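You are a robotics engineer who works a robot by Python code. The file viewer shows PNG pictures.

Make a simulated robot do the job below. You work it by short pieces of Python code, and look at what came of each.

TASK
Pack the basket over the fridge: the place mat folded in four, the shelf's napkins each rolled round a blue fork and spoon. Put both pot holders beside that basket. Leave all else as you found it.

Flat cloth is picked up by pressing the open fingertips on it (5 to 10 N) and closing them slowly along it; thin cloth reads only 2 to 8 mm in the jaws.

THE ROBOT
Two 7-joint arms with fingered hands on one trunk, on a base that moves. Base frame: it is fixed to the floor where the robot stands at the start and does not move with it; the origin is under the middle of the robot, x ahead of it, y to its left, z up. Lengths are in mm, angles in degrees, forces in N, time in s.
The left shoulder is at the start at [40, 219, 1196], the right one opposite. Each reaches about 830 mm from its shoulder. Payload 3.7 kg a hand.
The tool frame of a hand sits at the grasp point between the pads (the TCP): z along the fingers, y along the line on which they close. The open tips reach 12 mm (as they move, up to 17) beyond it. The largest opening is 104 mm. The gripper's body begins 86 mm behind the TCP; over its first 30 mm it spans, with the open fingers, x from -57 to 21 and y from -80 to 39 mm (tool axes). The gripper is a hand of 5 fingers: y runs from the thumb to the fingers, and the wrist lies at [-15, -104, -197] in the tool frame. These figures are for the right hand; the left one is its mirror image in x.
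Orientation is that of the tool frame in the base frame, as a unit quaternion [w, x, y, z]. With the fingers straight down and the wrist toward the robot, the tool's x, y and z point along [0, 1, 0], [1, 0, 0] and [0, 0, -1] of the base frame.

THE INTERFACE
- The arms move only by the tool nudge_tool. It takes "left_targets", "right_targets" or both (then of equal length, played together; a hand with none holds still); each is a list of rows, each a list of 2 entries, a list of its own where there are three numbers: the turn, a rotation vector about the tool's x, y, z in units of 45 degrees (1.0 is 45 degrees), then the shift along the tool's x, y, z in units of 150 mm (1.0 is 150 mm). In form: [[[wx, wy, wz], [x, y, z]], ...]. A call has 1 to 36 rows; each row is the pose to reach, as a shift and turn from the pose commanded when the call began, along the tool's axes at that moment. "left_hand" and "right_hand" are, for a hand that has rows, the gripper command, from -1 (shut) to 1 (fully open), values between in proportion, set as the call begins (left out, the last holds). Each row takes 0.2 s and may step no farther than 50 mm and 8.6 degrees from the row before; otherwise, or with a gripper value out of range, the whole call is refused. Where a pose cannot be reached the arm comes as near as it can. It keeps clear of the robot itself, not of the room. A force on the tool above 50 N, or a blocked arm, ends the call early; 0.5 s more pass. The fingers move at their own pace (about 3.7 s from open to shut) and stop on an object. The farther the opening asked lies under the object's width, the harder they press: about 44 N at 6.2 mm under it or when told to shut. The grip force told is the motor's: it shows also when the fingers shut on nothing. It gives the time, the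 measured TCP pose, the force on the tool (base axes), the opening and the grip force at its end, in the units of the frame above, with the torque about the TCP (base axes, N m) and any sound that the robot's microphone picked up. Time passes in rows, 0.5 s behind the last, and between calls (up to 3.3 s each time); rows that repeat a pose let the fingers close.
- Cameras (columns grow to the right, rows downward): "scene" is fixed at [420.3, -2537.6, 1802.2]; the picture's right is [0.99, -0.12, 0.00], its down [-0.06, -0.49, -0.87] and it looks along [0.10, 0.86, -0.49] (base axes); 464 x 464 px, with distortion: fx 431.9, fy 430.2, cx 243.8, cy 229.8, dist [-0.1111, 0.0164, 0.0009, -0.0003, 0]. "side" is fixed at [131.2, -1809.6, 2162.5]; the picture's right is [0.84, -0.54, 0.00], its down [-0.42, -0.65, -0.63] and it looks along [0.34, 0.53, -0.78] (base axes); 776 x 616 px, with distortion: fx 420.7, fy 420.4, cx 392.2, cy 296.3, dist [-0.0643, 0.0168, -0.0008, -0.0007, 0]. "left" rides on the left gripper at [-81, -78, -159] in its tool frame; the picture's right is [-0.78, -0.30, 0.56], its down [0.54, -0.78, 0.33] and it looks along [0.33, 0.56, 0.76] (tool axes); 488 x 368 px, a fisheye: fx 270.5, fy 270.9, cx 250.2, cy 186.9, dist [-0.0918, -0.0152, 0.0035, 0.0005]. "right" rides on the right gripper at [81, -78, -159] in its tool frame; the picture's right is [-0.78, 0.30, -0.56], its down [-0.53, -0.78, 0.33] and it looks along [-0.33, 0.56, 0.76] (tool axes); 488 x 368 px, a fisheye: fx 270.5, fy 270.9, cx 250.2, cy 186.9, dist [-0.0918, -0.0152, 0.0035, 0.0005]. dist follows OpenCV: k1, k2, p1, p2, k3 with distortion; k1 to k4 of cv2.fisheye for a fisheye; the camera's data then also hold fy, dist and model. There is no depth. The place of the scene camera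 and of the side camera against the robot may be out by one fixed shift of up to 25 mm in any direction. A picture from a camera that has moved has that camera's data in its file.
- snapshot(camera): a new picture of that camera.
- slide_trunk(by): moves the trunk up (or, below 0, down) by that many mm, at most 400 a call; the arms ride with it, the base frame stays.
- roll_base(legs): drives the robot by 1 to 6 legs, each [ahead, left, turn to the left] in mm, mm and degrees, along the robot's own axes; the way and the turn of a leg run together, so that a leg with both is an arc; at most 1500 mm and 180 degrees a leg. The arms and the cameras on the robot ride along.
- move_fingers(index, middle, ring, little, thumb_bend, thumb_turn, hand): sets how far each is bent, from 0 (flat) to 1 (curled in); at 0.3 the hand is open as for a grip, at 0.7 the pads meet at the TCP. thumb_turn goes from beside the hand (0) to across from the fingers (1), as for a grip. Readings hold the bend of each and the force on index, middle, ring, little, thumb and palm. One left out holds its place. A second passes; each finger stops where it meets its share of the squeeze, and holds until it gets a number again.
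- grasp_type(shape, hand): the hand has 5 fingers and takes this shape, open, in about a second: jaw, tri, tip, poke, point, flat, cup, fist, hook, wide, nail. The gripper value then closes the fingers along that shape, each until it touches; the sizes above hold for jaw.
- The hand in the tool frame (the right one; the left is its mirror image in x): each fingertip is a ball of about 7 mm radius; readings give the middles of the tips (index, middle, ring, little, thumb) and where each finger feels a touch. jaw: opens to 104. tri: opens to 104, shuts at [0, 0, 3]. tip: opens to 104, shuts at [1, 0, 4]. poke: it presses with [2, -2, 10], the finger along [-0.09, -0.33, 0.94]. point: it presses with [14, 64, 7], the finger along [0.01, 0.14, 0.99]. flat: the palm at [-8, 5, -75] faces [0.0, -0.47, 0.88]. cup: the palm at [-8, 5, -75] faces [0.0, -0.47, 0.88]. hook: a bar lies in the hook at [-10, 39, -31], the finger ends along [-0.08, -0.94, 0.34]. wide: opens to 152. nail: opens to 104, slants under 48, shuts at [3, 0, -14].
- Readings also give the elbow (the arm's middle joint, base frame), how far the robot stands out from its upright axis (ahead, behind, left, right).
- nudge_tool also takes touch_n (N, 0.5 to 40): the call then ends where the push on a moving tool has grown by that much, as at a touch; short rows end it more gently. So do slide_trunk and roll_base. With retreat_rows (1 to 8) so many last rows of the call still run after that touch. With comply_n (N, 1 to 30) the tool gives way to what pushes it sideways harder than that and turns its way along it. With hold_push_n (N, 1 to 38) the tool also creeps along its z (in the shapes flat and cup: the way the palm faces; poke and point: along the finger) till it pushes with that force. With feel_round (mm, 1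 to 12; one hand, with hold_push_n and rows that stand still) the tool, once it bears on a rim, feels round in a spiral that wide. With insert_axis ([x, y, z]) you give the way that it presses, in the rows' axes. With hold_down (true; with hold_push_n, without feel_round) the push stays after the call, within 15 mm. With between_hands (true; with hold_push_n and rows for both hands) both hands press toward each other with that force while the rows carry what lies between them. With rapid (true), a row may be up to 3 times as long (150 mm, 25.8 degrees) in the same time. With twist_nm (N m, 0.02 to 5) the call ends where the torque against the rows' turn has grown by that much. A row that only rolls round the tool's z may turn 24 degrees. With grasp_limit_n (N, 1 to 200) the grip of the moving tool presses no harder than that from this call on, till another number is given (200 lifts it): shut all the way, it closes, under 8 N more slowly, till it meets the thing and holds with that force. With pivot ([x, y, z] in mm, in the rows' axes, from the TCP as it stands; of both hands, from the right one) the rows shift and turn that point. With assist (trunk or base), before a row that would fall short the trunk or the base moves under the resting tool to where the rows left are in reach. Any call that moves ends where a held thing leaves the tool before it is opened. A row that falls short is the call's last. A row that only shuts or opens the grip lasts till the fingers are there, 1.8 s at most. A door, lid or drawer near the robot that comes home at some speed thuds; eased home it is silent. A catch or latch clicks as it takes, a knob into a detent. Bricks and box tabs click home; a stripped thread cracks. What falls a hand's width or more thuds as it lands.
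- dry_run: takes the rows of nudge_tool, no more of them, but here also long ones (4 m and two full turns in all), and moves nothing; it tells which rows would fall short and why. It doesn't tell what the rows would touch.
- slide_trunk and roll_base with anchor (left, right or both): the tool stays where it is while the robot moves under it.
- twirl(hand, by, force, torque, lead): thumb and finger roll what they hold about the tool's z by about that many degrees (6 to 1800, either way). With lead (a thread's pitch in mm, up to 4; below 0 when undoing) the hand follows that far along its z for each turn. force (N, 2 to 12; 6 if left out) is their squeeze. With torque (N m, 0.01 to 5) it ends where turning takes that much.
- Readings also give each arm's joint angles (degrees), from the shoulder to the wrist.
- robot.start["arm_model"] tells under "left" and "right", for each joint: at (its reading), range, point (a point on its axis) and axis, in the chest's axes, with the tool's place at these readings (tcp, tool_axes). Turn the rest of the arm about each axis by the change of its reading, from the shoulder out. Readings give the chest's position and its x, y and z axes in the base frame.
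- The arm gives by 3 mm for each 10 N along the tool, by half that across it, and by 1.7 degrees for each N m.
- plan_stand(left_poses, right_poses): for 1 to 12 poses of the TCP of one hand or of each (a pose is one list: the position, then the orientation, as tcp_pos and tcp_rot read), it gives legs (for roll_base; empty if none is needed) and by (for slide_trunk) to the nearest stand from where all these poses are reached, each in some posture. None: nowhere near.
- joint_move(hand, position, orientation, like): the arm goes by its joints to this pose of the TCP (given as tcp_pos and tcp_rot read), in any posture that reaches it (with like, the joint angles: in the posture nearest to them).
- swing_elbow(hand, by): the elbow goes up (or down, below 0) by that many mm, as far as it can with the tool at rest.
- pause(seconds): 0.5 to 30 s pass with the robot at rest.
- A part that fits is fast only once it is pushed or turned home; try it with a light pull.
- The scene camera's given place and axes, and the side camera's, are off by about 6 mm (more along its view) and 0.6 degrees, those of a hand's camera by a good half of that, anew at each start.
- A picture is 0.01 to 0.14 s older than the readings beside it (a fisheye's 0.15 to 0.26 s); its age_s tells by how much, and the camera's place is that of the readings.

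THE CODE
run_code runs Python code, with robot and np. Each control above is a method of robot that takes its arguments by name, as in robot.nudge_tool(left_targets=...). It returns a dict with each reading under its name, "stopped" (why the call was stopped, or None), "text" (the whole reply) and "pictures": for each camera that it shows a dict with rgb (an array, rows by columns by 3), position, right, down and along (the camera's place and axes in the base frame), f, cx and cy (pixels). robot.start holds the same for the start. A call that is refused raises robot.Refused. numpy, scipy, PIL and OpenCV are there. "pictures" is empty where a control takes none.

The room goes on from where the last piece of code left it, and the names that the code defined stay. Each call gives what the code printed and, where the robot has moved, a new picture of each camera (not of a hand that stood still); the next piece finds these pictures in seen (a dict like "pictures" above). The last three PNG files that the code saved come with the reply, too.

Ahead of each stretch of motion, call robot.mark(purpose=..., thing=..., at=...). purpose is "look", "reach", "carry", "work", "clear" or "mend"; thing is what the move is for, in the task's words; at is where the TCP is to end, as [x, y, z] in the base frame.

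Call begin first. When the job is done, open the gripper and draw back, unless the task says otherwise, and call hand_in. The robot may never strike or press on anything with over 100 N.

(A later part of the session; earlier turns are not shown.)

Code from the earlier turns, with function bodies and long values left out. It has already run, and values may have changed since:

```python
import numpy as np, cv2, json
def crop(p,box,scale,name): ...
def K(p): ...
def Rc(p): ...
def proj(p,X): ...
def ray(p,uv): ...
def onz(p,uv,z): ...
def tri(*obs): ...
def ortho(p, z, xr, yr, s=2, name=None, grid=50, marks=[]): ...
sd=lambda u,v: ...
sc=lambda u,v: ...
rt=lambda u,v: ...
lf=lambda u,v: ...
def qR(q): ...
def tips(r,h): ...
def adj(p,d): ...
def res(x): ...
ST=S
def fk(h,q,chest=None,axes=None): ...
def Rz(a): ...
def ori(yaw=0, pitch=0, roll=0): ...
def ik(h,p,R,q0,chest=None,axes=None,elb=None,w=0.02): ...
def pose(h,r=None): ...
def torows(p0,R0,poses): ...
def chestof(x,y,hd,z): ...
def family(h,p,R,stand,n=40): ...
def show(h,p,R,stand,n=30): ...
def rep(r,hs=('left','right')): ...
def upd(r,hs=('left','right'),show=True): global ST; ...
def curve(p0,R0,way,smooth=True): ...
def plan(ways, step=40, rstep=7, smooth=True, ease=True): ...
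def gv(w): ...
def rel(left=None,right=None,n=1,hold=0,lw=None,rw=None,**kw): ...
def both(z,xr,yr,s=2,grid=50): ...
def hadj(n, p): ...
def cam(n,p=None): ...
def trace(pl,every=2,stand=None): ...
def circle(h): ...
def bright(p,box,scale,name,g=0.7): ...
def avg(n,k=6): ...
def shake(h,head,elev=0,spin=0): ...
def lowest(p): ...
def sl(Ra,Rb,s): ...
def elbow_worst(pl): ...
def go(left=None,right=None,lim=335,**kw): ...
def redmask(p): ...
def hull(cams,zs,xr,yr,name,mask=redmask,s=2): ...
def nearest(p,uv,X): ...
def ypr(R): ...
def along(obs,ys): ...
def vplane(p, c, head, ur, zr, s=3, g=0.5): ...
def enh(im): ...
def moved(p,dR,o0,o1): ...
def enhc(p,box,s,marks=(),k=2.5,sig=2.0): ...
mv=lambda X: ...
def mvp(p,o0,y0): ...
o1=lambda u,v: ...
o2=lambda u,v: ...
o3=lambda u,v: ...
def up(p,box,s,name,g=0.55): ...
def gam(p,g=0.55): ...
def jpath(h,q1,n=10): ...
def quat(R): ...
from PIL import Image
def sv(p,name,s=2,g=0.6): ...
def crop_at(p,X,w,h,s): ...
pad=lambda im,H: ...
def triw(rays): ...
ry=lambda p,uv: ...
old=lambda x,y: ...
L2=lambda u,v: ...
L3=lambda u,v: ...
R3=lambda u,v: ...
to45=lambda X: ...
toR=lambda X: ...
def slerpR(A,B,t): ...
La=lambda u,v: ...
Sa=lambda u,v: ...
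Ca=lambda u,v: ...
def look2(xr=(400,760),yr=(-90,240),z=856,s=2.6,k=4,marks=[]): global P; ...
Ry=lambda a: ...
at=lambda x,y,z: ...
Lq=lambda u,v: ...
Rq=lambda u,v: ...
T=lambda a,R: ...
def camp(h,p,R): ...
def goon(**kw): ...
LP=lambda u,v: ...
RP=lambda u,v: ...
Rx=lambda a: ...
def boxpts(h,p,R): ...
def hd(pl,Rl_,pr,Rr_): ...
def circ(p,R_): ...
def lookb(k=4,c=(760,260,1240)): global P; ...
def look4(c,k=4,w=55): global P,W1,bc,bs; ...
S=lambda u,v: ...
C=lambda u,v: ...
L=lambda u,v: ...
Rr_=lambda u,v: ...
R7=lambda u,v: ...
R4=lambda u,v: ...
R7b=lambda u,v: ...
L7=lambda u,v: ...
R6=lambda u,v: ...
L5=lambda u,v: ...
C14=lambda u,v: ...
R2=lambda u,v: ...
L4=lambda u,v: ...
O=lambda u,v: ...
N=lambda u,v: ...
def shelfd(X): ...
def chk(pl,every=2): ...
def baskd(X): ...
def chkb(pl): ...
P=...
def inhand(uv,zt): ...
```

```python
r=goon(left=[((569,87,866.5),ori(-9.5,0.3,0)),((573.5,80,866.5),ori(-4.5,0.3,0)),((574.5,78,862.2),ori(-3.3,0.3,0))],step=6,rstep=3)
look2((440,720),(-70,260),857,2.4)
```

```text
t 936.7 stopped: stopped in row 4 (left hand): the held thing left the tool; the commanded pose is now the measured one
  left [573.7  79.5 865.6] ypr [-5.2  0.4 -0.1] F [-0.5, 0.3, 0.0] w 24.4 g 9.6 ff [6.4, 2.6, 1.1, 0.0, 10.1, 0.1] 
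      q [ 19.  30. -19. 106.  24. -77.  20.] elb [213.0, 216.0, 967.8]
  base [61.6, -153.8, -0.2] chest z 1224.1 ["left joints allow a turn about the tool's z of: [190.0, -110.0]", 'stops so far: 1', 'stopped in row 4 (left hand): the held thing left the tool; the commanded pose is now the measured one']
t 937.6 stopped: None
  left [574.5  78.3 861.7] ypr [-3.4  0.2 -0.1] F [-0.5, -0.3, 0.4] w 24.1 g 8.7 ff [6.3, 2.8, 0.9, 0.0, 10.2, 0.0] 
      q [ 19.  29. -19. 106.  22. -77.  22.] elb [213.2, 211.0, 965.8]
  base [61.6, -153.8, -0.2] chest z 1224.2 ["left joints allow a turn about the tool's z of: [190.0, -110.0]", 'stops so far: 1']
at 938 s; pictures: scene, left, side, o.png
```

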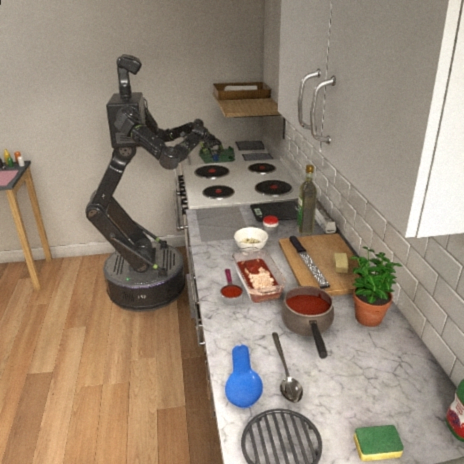

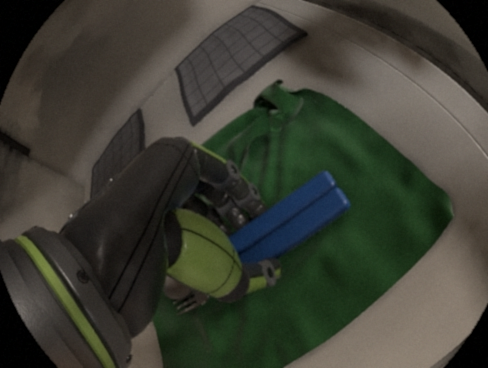

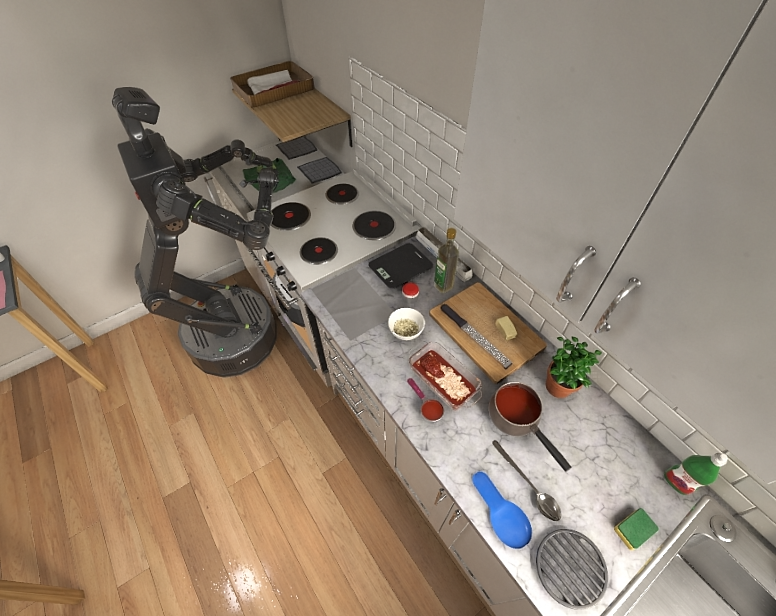

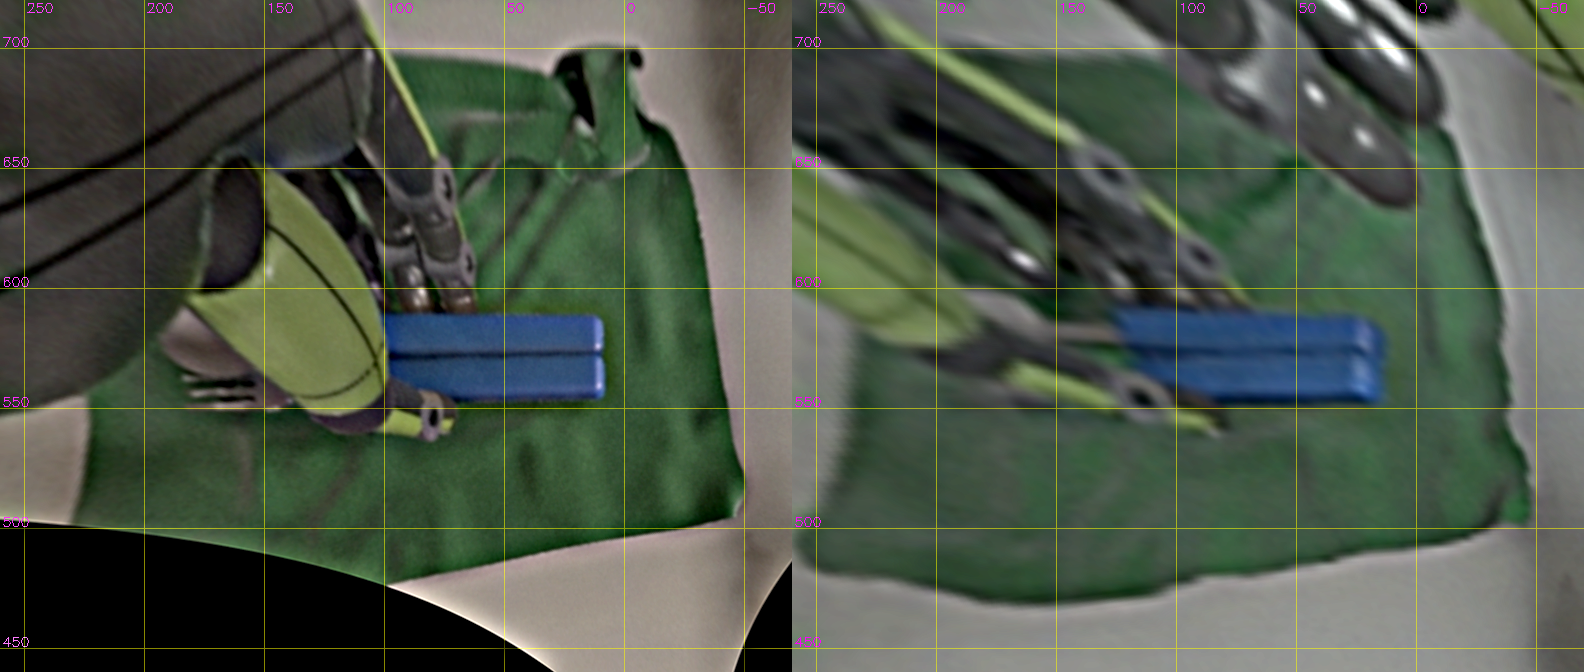

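```python
import linecache
ks=sorted([k for k in linecache.cache if k.startswith('code')],key=lambda k:int(k[4:]))
print(ks[-1], len(ks))
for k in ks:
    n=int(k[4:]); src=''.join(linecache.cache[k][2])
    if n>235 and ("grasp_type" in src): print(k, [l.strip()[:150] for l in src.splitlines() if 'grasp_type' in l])
```

```text
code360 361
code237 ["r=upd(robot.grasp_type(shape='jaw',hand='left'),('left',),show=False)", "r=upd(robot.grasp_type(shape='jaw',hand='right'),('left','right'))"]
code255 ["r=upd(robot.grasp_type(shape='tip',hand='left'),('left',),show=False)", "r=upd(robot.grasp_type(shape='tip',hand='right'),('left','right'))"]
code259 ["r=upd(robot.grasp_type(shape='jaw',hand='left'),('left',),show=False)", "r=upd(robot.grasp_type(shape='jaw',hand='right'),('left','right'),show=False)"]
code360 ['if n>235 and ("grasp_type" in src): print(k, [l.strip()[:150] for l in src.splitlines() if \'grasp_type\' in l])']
at 938 s; pictures: none, as the robot has not moved
```

```python
robot.mark(purpose='clear',thing='blue fork and spoon',at=[574,78,888])
r=rel(left=(0,0,0),hold=1,lw=36)
pl,Rl2=pose('left'); pr,Rr2=pose('right')
W=dict(left=[(pl+[0,0,26],Rl2),(np.array([525,130,908.]),ori(-42,2,0)),(np.array([477,168,897.]),ori(-82,1,0))],
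       right=[(pr+[0,6,-3],Rr2),(np.array([505,-70,945.]),ori(82,10,0)),(np.array([502,8,897.]),ori(94,1,0))])
pl_=go(**W,step=25,dry=True); print(elbow_worst(pl_)); chk(pl_,3)
print([hd(a[0],a[1],b[0],b[1]) for a,b in zip(pl_['left'],pl_['right'])])
```

```text
t 938.8 stopped: None
  left [574.4  78.2 861.9] ypr [-3.4  0.2 -0.1] F [-0.5, -0.3, 0.3] w 36.7 g 0.1 ff [0.2, 0.0, 0.1, 0.1, 0.2, 0.0] 
      q [ 19.  29. -19. 106.  22. -77.  22.] elb [213.2, 211.0, 965.8]
  base [61.6, -153.8, -0.2] chest z 1224.2 ["left joints allow a turn about the tool's z of: [190.0, -110.0]", 'stops so far: 1']
14 rows: every row is in reach
310.7514849806315
l [574.  78. 874.] [ 20.  29. -19. 106.  22. -79.  22.] 0.0 E [219. 212. 968.] W [ 470.  100. 1071.] shelf 124 116 zmin 893
l [561.  93. 901.] [ 21.  36. -16. 108.  40. -77.   6.] 0.0 E [212. 247. 989.] W [ 464.  143. 1097.] shelf 111 105 zmin 921
l [529. 126. 908.] [ 16.  45.  -9. 107.  62. -74. -19.] 0.0 E [ 184.  286. 1012.] W [ 452.  208. 1102.] shelf 122 111 zmin 928
l [504. 148. 907.] [ 16.  49.  -8. 101.  79. -79. -44.] 0.0 E [ 181.  301. 1027.] W [ 460.  249. 1101.] shelf 120 102 zmin 927
l [481. 165. 899.] [ 19.  50. -10.  94.  88. -89. -65.] 0.0 E [ 188.  306. 1036.] W [ 474.  274. 1094.] shelf 109 92 zmin 919
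l [477. 168. 897.] [ 19.  50. -10.  93.  89. -90. -69.] 0.0 E [ 190.  306. 1037.] W [ 477.  277. 1092.] shelf 108 91 zmin 917
r [ 505. -158.  988.] [ 56.  42. -65. 111.  80. -42. -15.] 0.0 E [ 315. -572. 1093.] W [ 467. -324. 1133.] shelf 83 187 zmin 1003
r [ 505. -125.  973.] [ 59.  34. -68. 106.  79. -47. -15.] 0.0 E [ 343. -536. 1091.] W [ 481. -281. 1131.] shelf 80 146 zmin 991
r [505. -76. 948.] [ 62.  23. -73.  97.  78. -51. -17.] 0.0 E [ 372. -480. 1091.] W [ 498. -217. 1122.] shelf 97 95 zmin 971
r [504. -36. 925.] [ 64.  13. -76.  86.  79. -55. -23.] 0.0 E [ 388. -427. 1092.] W [ 512. -162. 1110.] shelf 86 70 zmin 947
r [502.   2. 901.] [ 65.   3. -78.  74.  82. -58. -31.] 0.0 E [ 394. -371. 1094.] W [ 523. -108. 1095.] shelf 87 67 zmin 921
r [502.   8. 897.] [ 65.   1. -79.  71.  82. -58. -32.] 0.0 E [ 394. -361. 1094.] W [ 524.  -99. 1092.] shelf 89 67 zmin 917
[np.float64(92.0), np.float64(88.0), np.float64(97.0), np.float64(111.0), np.float64(128.0), np.float64(144.0), np.float64(131.0), np.float64(117.0), np.float64(104.0), np.float64(94.0), np.float64(84.0), np.float64(74.0), np.float64(66.0), np.float64(64.0)]
at 939 s; pictures: scene, left, side
```

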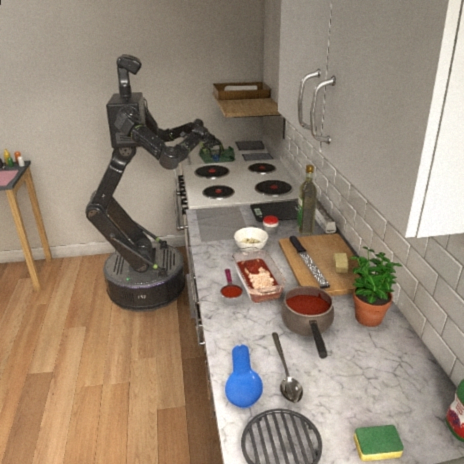

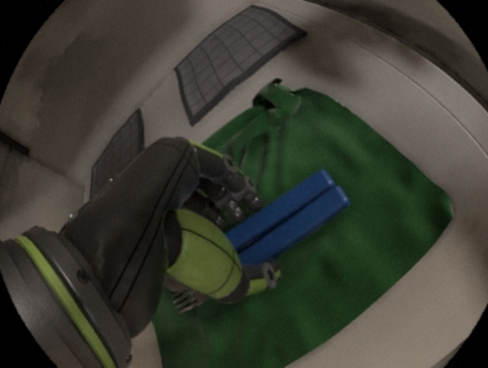

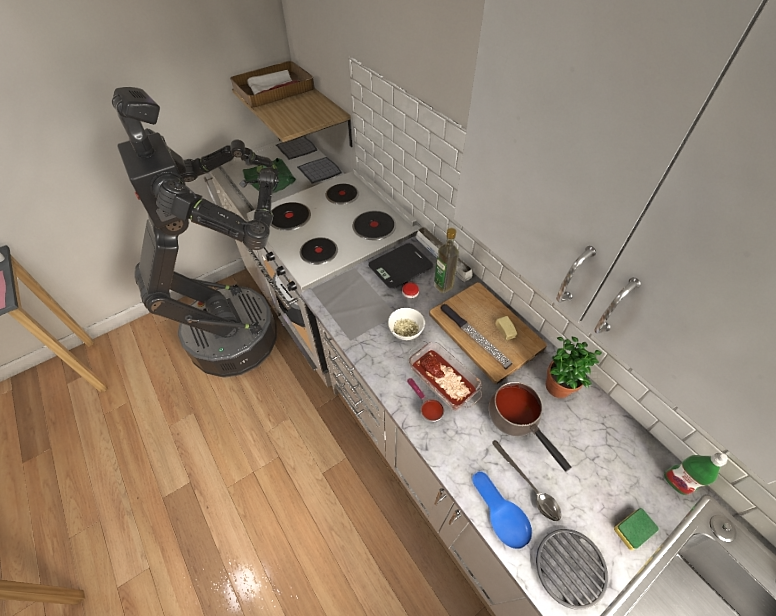

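```python
robot.mark(purpose='reach',thing='green napkin',at=[477,168,897])
r=go(**W,step=25,grasp_limit_n=200)
r=upd(robot.grasp_type(shape='tip',hand='left'),('left',),show=False)
r=upd(robot.grasp_type(shape='tip',hand='right'),('left','right'))
look2((430,720),(-70,270),852,2.4)
sv(P['left'],'l.png',2,0.7)
```

```text
t 942.8 stopped: None
  left [476.6 169.  897.4] ypr [-81.6   1.    0. ] F [-0.3, -0.3, 0.4] w 36.4 g 0.0 ff [0.0, 0.0, 0.0, 0.0, 0.0, 0.0] 
      q [ 19.  53. -12.  94.  91. -88. -68.] elb [185.9, 313.9, 1047.1]
  right [502.1   7.3 897. ] ypr [94.1  1.3 -0.2] F [-0.3, 0.0, 0.5] w 33.5 g 0.0 ff [0.1, 0.1, 0.1, 0.0, 0.1, 0.1] 
      q [ 65.   2. -79.  73.  82. -58. -32.] elb [393.8, -367.0, 1095.0]
  base [61.6, -153.8, -0.2] chest z 1224.6 ["left joints allow a turn about the tool's z of: [130.0, -140.0]", "right joints allow a turn about the tool's z of: [120.0, -50.0]", 'stops so far: 1']
t 944.6 stopped: None
  left [476.5 169.1 897.2] ypr [-81.7   1.    0. ] F [-0.4, -0.3, 0.3] w 92.4 g 0.0 ff [0.1, 0.0, 0.0, 0.0, 0.0, 0.1] 
      q [ 19.  53. -12.  94.  91. -88. -68.] elb [185.9, 313.9, 1047.1]
  right [502.2   7.4 896.7] ypr [94.1  1.3 -0.2] F [-0.2, 0.0, 0.5] w 104.0 g 0.2 ff [0.0, 0.1, 0.1, 0.0, 0.0, 0.0] 
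      q [ 65.   2. -79.  73.  82. -58. -32.] elb [393.8, -367.0, 1095.0]
  base [61.6, -153.8, -0.2] chest z 1224.6 ['stops so far: 1']
at 945 s; pictures: scene, right, left, side, o.png, l.png
```

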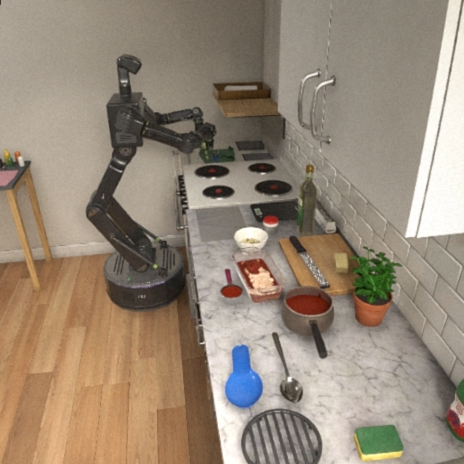

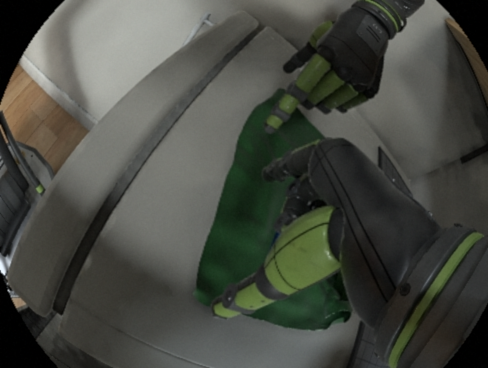

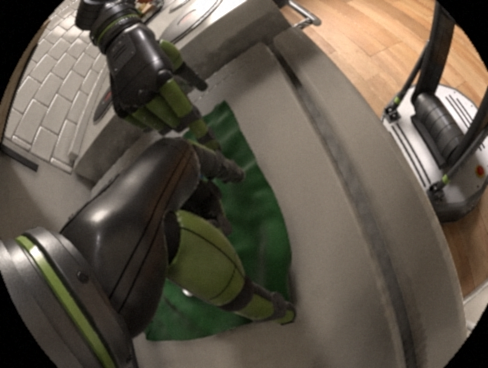

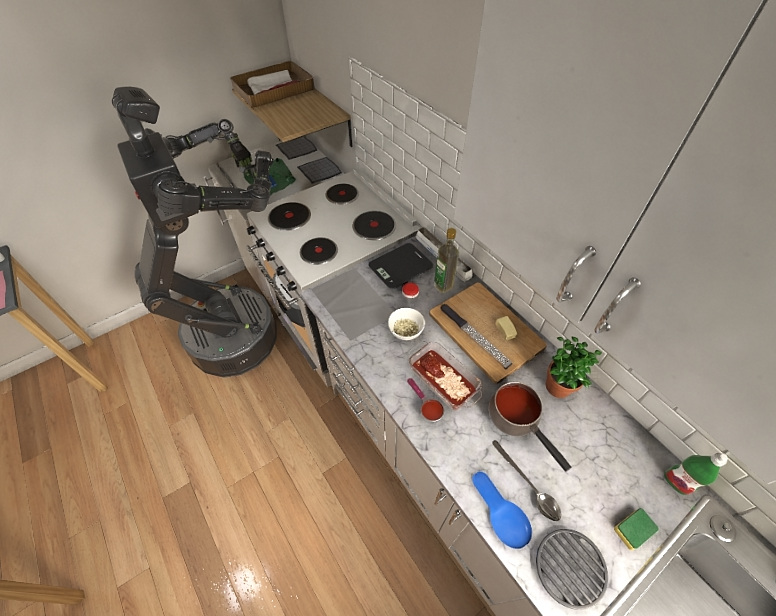

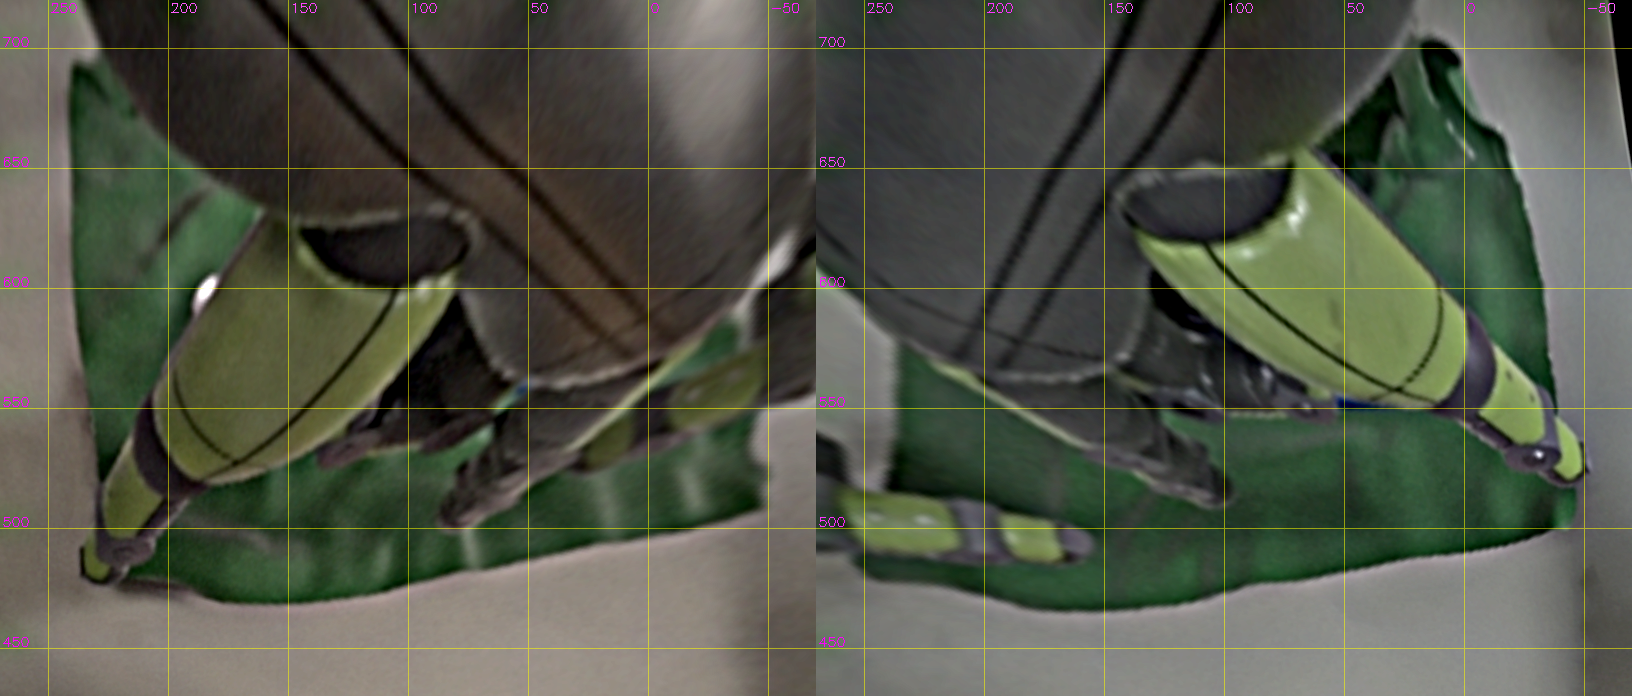

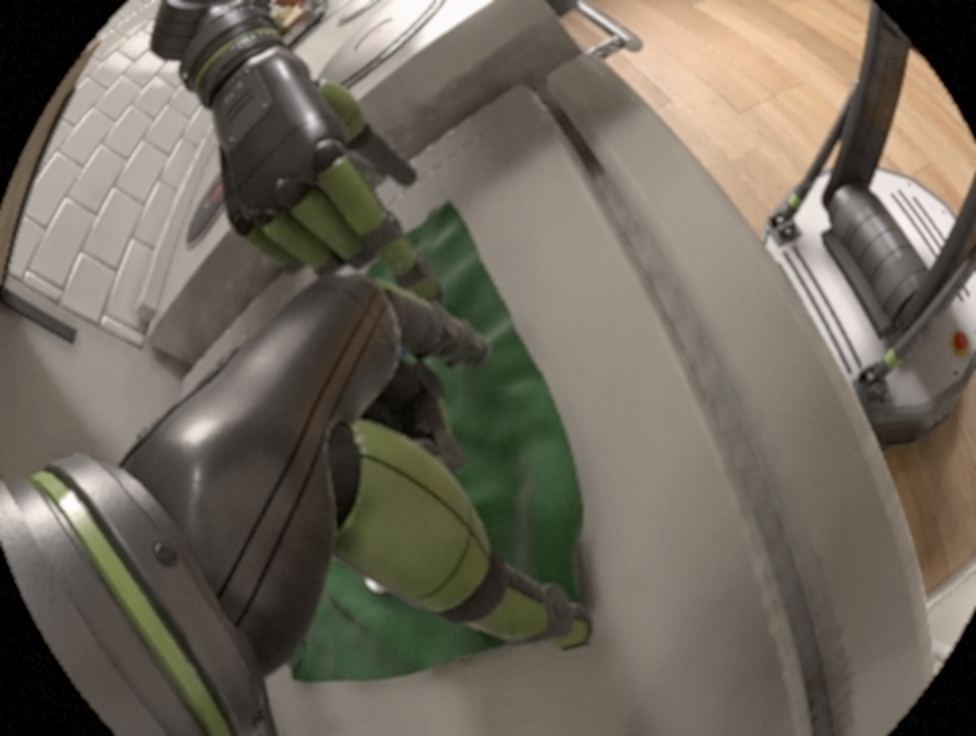

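```python
robot.mark(purpose='reach',thing='green napkin',at=[481,165,862])
W=dict(left=[(np.array([480,165,876.]),ori(-87,0,0))],right=[(np.array([499,7,876.]),ori(98,0,0))])
r=go(**W,step=4,lw=31,rw=31,hold=5,ease=False)
tp=np.vstack([tips(ST,'left')[[0,4]],tips(ST,'right')[[0,4]]]); print(tp.round(1))
look2((440,620),(-70,260),852,2.5,marks=tp)
```

```text
t 947.4 stopped: None
  left [479.8 164.8 875.7] ypr [-86.9  -0.   -0.2] F [-0.1, -0.2, 0.6] w 30.2 g 0.0 ff [0.0, 0.0, 0.1, 0.1, 0.0, 0.0] 
      q [ 22.  50. -16.  90.  89. -89. -74.] elb [198.1, 305.1, 1040.0]
  right [499.5   6.8 875.8] ypr [98.  -0.2 -0.1] F [0.0, -0.1, 0.3] w 28.6 g 0.0 ff [0.0, 0.1, 0.0, 0.0, 0.0, 0.0] 
      q [ 64.   0. -80.  68.  84. -59. -38.] elb [391.0, -355.9, 1089.1]
  base [61.6, -153.8, -0.2] chest z 1224.6 ["left joints allow a turn about the tool's z of: [120.0, -180.0]", "right joints allow a turn about the tool's z of: [120.0, -40.0]", 'stops so far: 1']
[[481.  142.3 871.9]
 [479.3 188.1 872.6]
 [496.1  28.9 872. ]
 [503.3 -17.  873.1]]
at 947 s; pictures: scene, right, left, side, o.png
```

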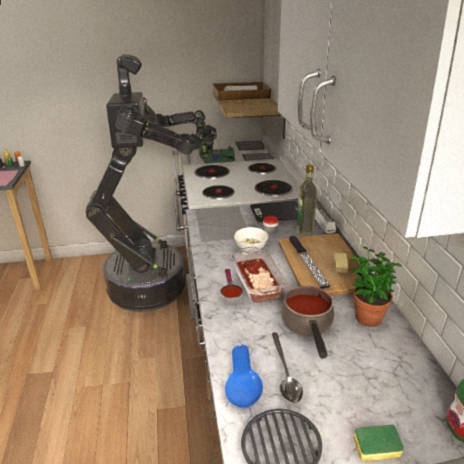

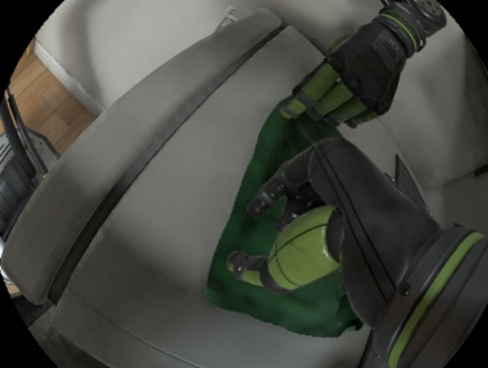

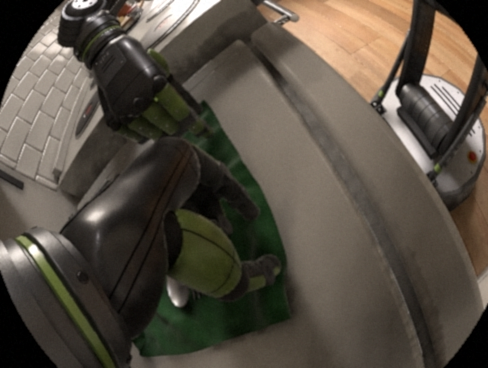

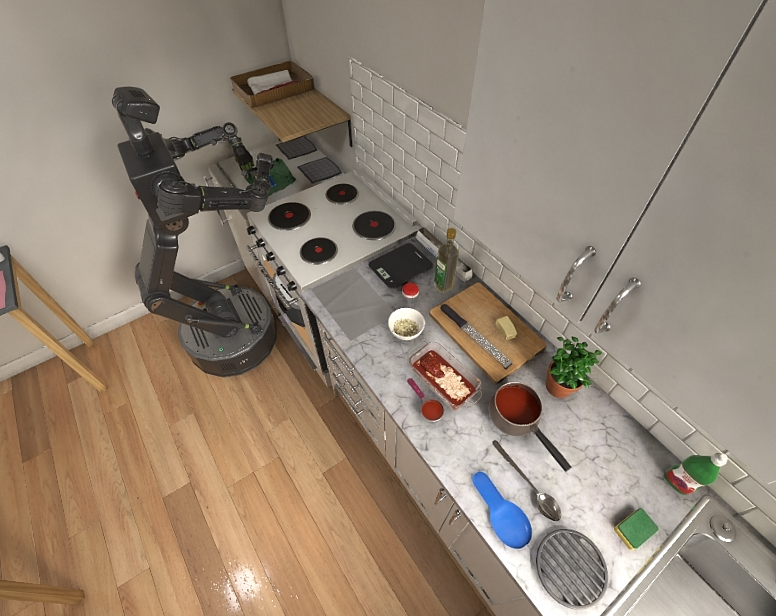

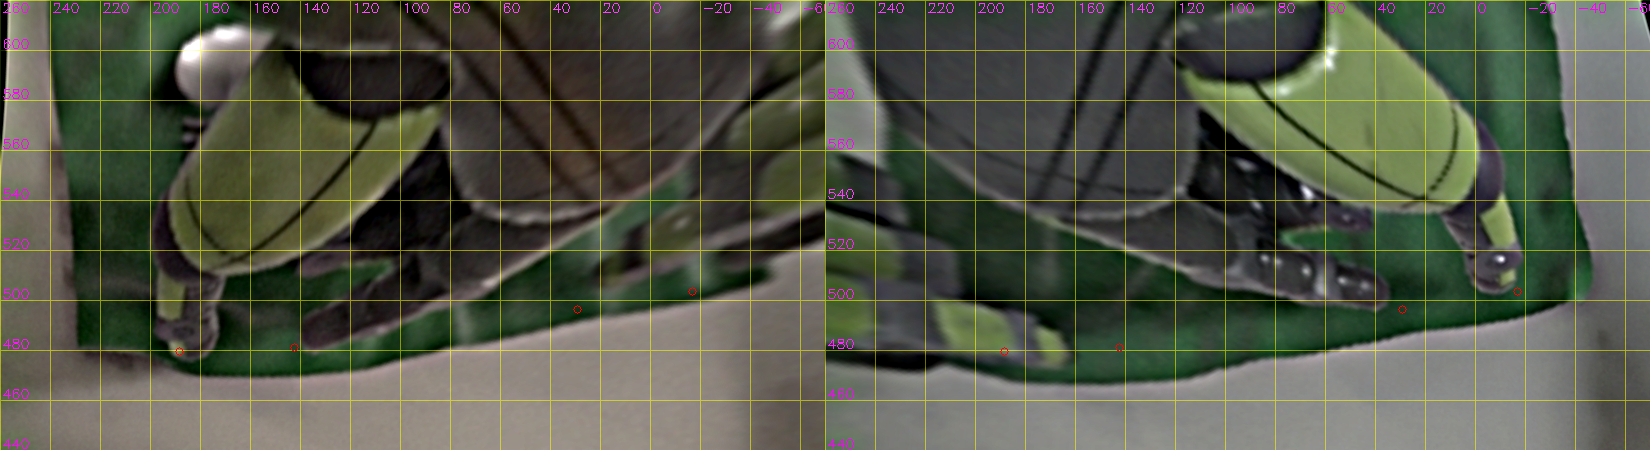

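```python
r=rel(left=(1,-2,-15),right=(0,0,-14),n=2,touch_n=3)
r=rel(left=(0,0,0),right=(0,0,0),hold=1,hold_push_n=6)
r=rel(left=(0,0,0),right=(0,0,0),hold=7,hold_push_n=6,lw=0,rw=0)
robot.mark(purpose='work',thing='green napkin',at=[491,162,888])
r=rel(left=(10,-1,26),right=(10,1,26),n=4)
look2((440,720),(-70,260),857,2.4)
a=np.hstack([gam(P['left'],0.7)['rgb'],gam(P['right'],0.7)['rgb']]); Image.fromarray(a).resize((1952,736),Image.BICUBIC).save('h.png')
```

```text
t 948.8 stopped: stopped in row 2 (right hand): the force on the tool changed by as much as was asked; the commanded pose now lies on the row's line, as far along as the tool got
  left [480.8 162.8 863.6] ypr [-87.   -0.1  -0.2] F [-0.4, 0.0, 0.5] w 30.7 g 0.1 ff [0.0, 0.0, 0.1, 0.0, 0.1, 0.1] 
      q [ 22.  49. -17.  89.  88. -88. -75.] elb [198.1, 301.0, 1035.9]
  right [499.7   7.  864.9] ypr [98.  -0.2 -0.1] F [0.0, -0.4, 1.3] w 28.6 g 0.0 ff [0.9, 0.0, 0.0, 0.0, 0.0, 0.1] 
      q [ 63.  -0. -80.  67.  83. -58. -40.] elb [388.2, -354.2, 1082.8]
  base [61.6, -153.8, -0.2] chest z 1224.6 ["left joints allow a turn about the tool's z of: [120.0, -190.0]", "right joints allow a turn about the tool's z of: [120.0, -40.0]", 'stops so far: 1', "stopped in row 2 (right hand): the force on the tool changed by as much as was asked; the commanded pose now lies on the row's line, as far along as the tool got"]
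t 949.6 stopped: None
  left [481.1 162.6 862.1] ypr [-86.9  -0.1   0. ] F [-0.6, 0.2, 6.7] w 30.9 g 0.1 ff [0.0, 0.0, 0.0, 0.2, 0.0, 0.1] 
      q [ 22.  49. -17.  89.  88. -88. -75.] elb [199.0, 301.1, 1036.0]
  right [499.5   6.5 864.5] ypr [97.9 -0.1 -0.2] F [0.6, -0.2, 4.4] w 30.5 g 0.0 ff [3.3, 0.0, 0.1, 0.0, 0.0, 0.0] 
      q [ 63.   0. -80.  67.  83. -58. -40.] elb [387.1, -354.1, 1083.0]
  base [61.6, -153.8, -0.2] chest z 1224.8 ["left joints allow a turn about the tool's z of: [120.0, -190.0]", "right joints allow a turn about the tool's z of: [120.0, -40.0]", 'stops so far: 1']
t 953.9 stopped: None
  left [481.2 163.  861.6] ypr [-87.    0.2  -0.1] F [-1.5, 0.4, 7.4] w 10.6 g 43.6 ff [3.1, 0.0, 0.1, 0.0, 0.1, 0.0] 
      q [ 22.  49. -17.  88.  88. -88. -76.] elb [198.9, 300.2, 1034.9]
  right [498.9   6.  861.3] ypr [97.9 -0.3  0. ] F [0.1, 0.0, 0.2] w 0.0 g 44.0 ff [0.1, 0.1, 0.0, 0.0, 0.0, 0.1] 
      q [ 62.   0. -80.  67.  83. -58. -40.] elb [386.9, -354.1, 1081.1]
  base [61.6, -153.8, -0.2] chest z 1224.7 ["left joints allow a turn about the tool's z of: [120.0, -190.0]", "right joints allow a turn about the tool's z of: [120.0, -40.0]", 'stops so far: 1']
t 955.2 stopped: None
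  left [491.4 162.  884.7] ypr [-86.9  -0.   -0.2] F [-0.1, -0.5, 0.3] w 10.6 g 43.6 ff [0.0, 0.0, 0.0, 0.0, 0.0, 0.0] 
      q [ 25.  49. -17.  89.  88. -91. -73.] elb [211.0, 300.9, 1042.0]
  right [509.7   7.8 887.5] ypr [97.9 -0.3  0. ] F [0.1, 0.1, 0.3] w 2.9 g 0.1 ff [0.1, 0.1, 0.1, 0.0, 0.0, 0.0] 
      q [ 65.  -0. -78.  66.  84. -60. -40.] elb [393.0, -351.0, 1095.1]
  base [61.6, -153.8, -0.2] chest z 1224.6 ["left joints allow a turn about the tool's z of: [120.0, -180.0]", "right joints allow a turn about the tool's z of: [120.0, -40.0]", 'stops so far: 1']
at 955 s; pictures: scene, right, left, side, o.png, h.png
```

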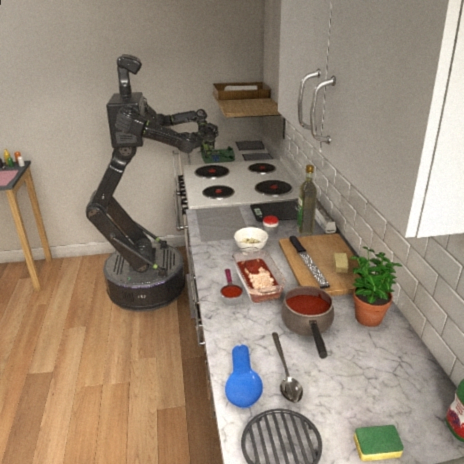

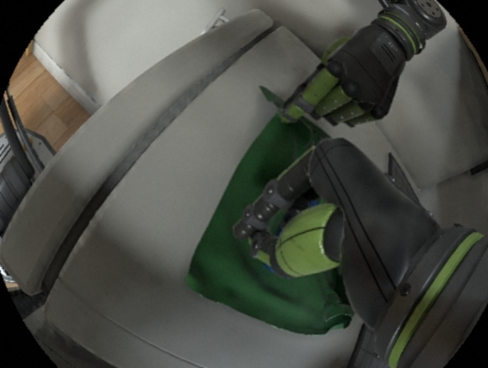

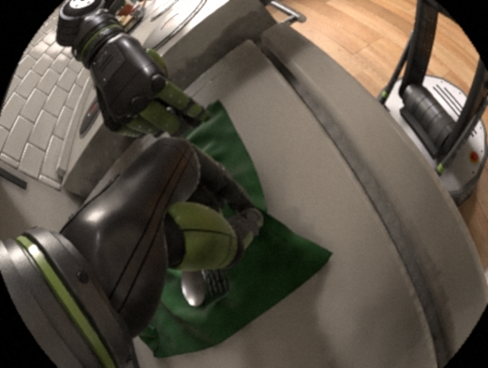

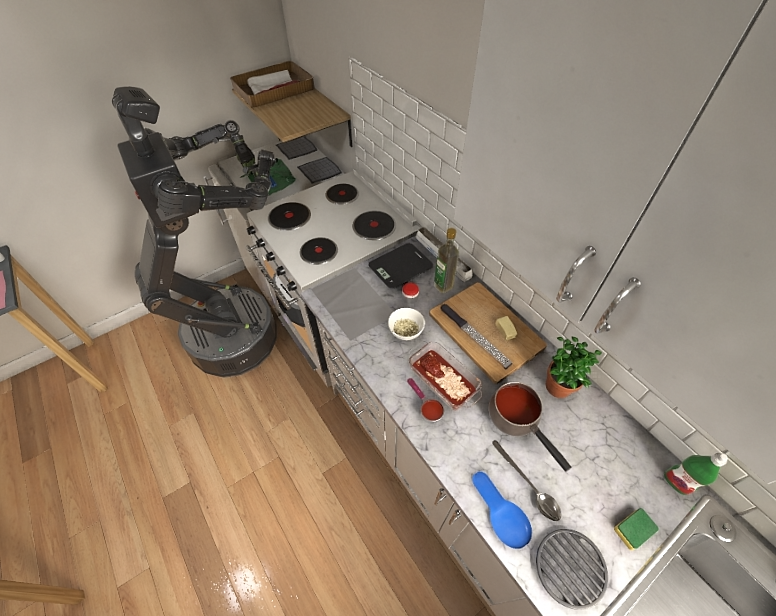

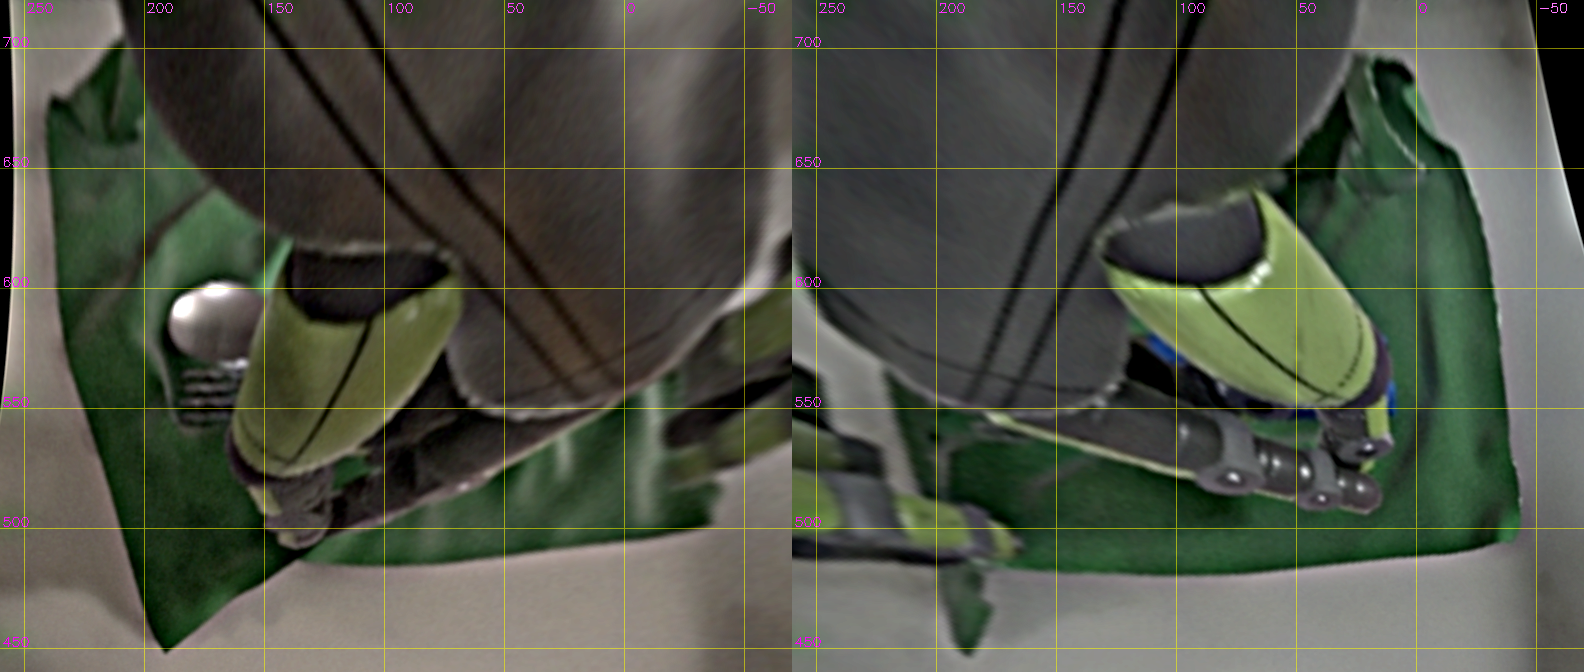

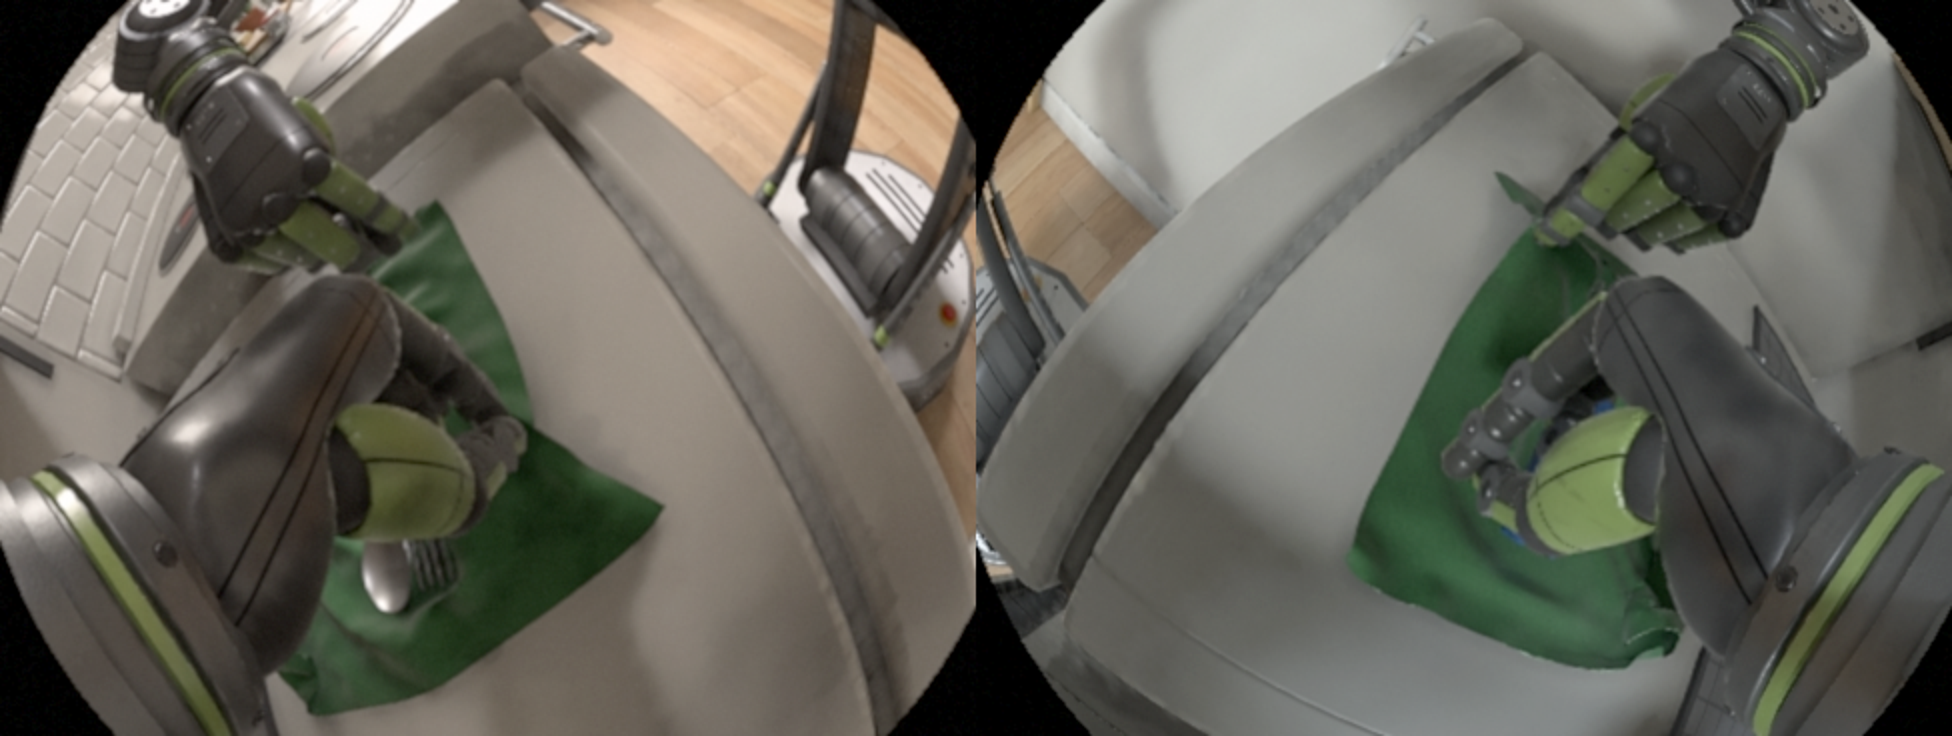

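```python
robot.mark(purpose='mend',thing='green napkin',at=[500,6,863])
r=go(right=[(np.array([501,6,874.]),ori(96,1.6,0))],step=4,rw=33,hold=2,ease=False)
r=rel(right=(0,0,-13),n=2,touch_n=3)
r=rel(right=(0,0,0),hold=2,hold_push_n=7)
print(tips(ST,'right')[[0,4]].round(1))
```

```text
t 956.9 stopped: None
  right [500.7   5.6 873.2] ypr [95.8  1.6  0.1] F [-0.3, 0.3, 0.2] w 32.1 g 0.0 ff [0.1, 0.0, 0.0, 0.0, 0.0, 0.1] 
      q [ 62.   2. -78.  70.  82. -57. -37.] elb [386.8, -363.1, 1080.9]
  base [61.6, -153.8, -0.2] chest z 1224.6 ["right joints allow a turn about the tool's z of: [120.0, -50.0]", 'stops so far: 1']
t 958.2 stopped: stopped in row 2 (right hand): the force on the tool changed by as much as was asked; the commanded pose now lies on the row's line, as far along as the tool got
  right [500.7   5.8 865.4] ypr [95.8  1.5  0. ] F [0.1, 0.2, 1.4] w 32.1 g 0.1 ff [0.0, 0.1, 0.0, 0.0, 0.1, 0.0] 
      q [ 62.   1. -78.  69.  82. -57. -38.] elb [385.0, -361.1, 1077.0]
  base [61.6, -153.8, -0.2] chest z 1224.6 ["right joints allow a turn about the tool's z of: [120.0, -40.0]", 'stops so far: 1', "stopped in row 2 (right hand): the force on the tool changed by as much as was asked; the commanded pose now lies on the row's line, as far along as the tool got"]
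t 958.9 stopped: None
  right [500.5   6.1 865.2] ypr [96.   1.4  0. ] F [0.0, -0.6, 6.7] w 32.3 g 0.1 ff [0.0, 0.0, 0.0, 0.0, 0.1, 0.1] 
      q [ 61.   1. -78.  69.  82. -57. -38.] elb [385.2, -360.2, 1077.0]
  base [61.6, -153.8, -0.2] chest z 1224.7 ["right joints allow a turn about the tool's z of: [120.0, -40.0]", 'stops so far: 1']
[[497.2  30.3 861.8]
 [503.8 -18.8 861.7]]
at 959 s; pictures: scene, right, side
```

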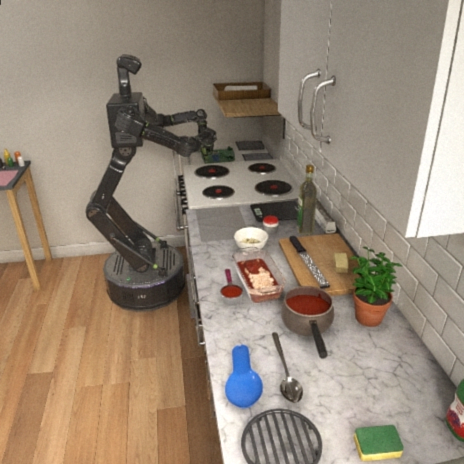

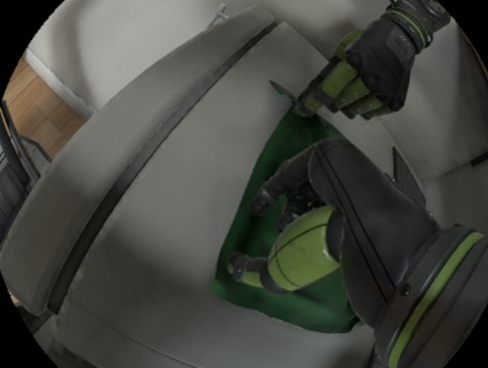

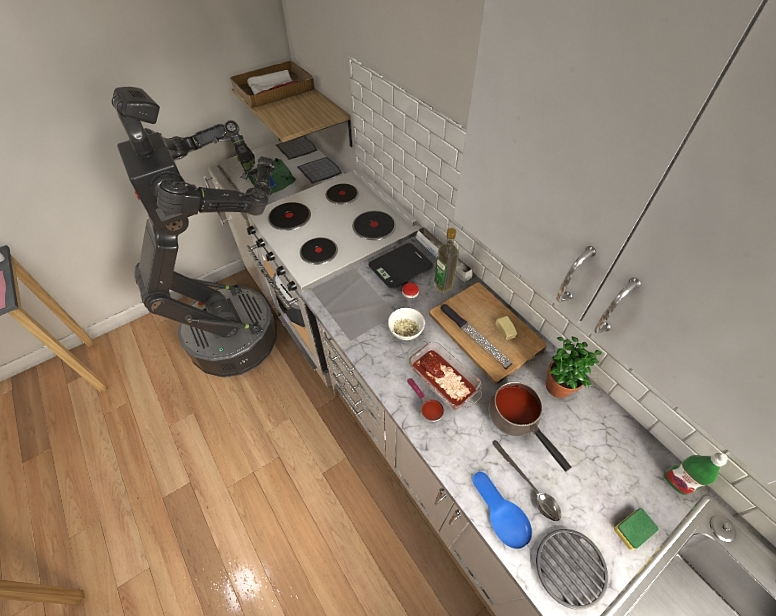

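```python
r=rel(right=(0,0,0),hold=7,hold_push_n=7,rw=0)
robot.mark(purpose='work',thing='green napkin',at=[509,8,887])
r=rel(right=(8,3,23),n=4)
look2((440,720),(-70,260),857,2.4)
a=np.hstack([gam(P['left'],0.7)['rgb'],gam(P['right'],0.7)['rgb']]); Image.fromarray(a).resize((1952,736),Image.BICUBIC).save('h.png')
```

```text
t 962.1 stopped: None
  right [501.    6.1 865. ] ypr [95.8  1.7  0.1] F [-0.2, -1.5, 6.8] w 0.0 g 43.6 ff [5.8, 0.0, 0.0, 0.0, 0.0, 0.0] 
      q [ 61.   1. -78.  68.  82. -57. -38.] elb [385.0, -361.1, 1076.1]
  base [61.6, -153.8, -0.2] chest z 1224.6 ["right joints allow a turn about the tool's z of: [110.0, -40.0]", 'stops so far: 1']
t 963.3 stopped: None
  right [508.4   9.4 884.5] ypr [96.   1.5  0. ] F [0.3, -0.3, 0.1] w 0.0 g 43.7 ff [0.1, 0.1, 0.1, 0.0, 0.1, 0.1] 
      q [ 63.   0. -77.  68.  83. -59. -38.] elb [390.0, -356.9, 1085.9]
  base [61.6, -153.8, -0.2] chest z 1224.7 ["right joints allow a turn about the tool's z of: [120.0, -40.0]", 'stops so far: 1']
at 963 s; pictures: scene, right, side, o.png, h.png
```

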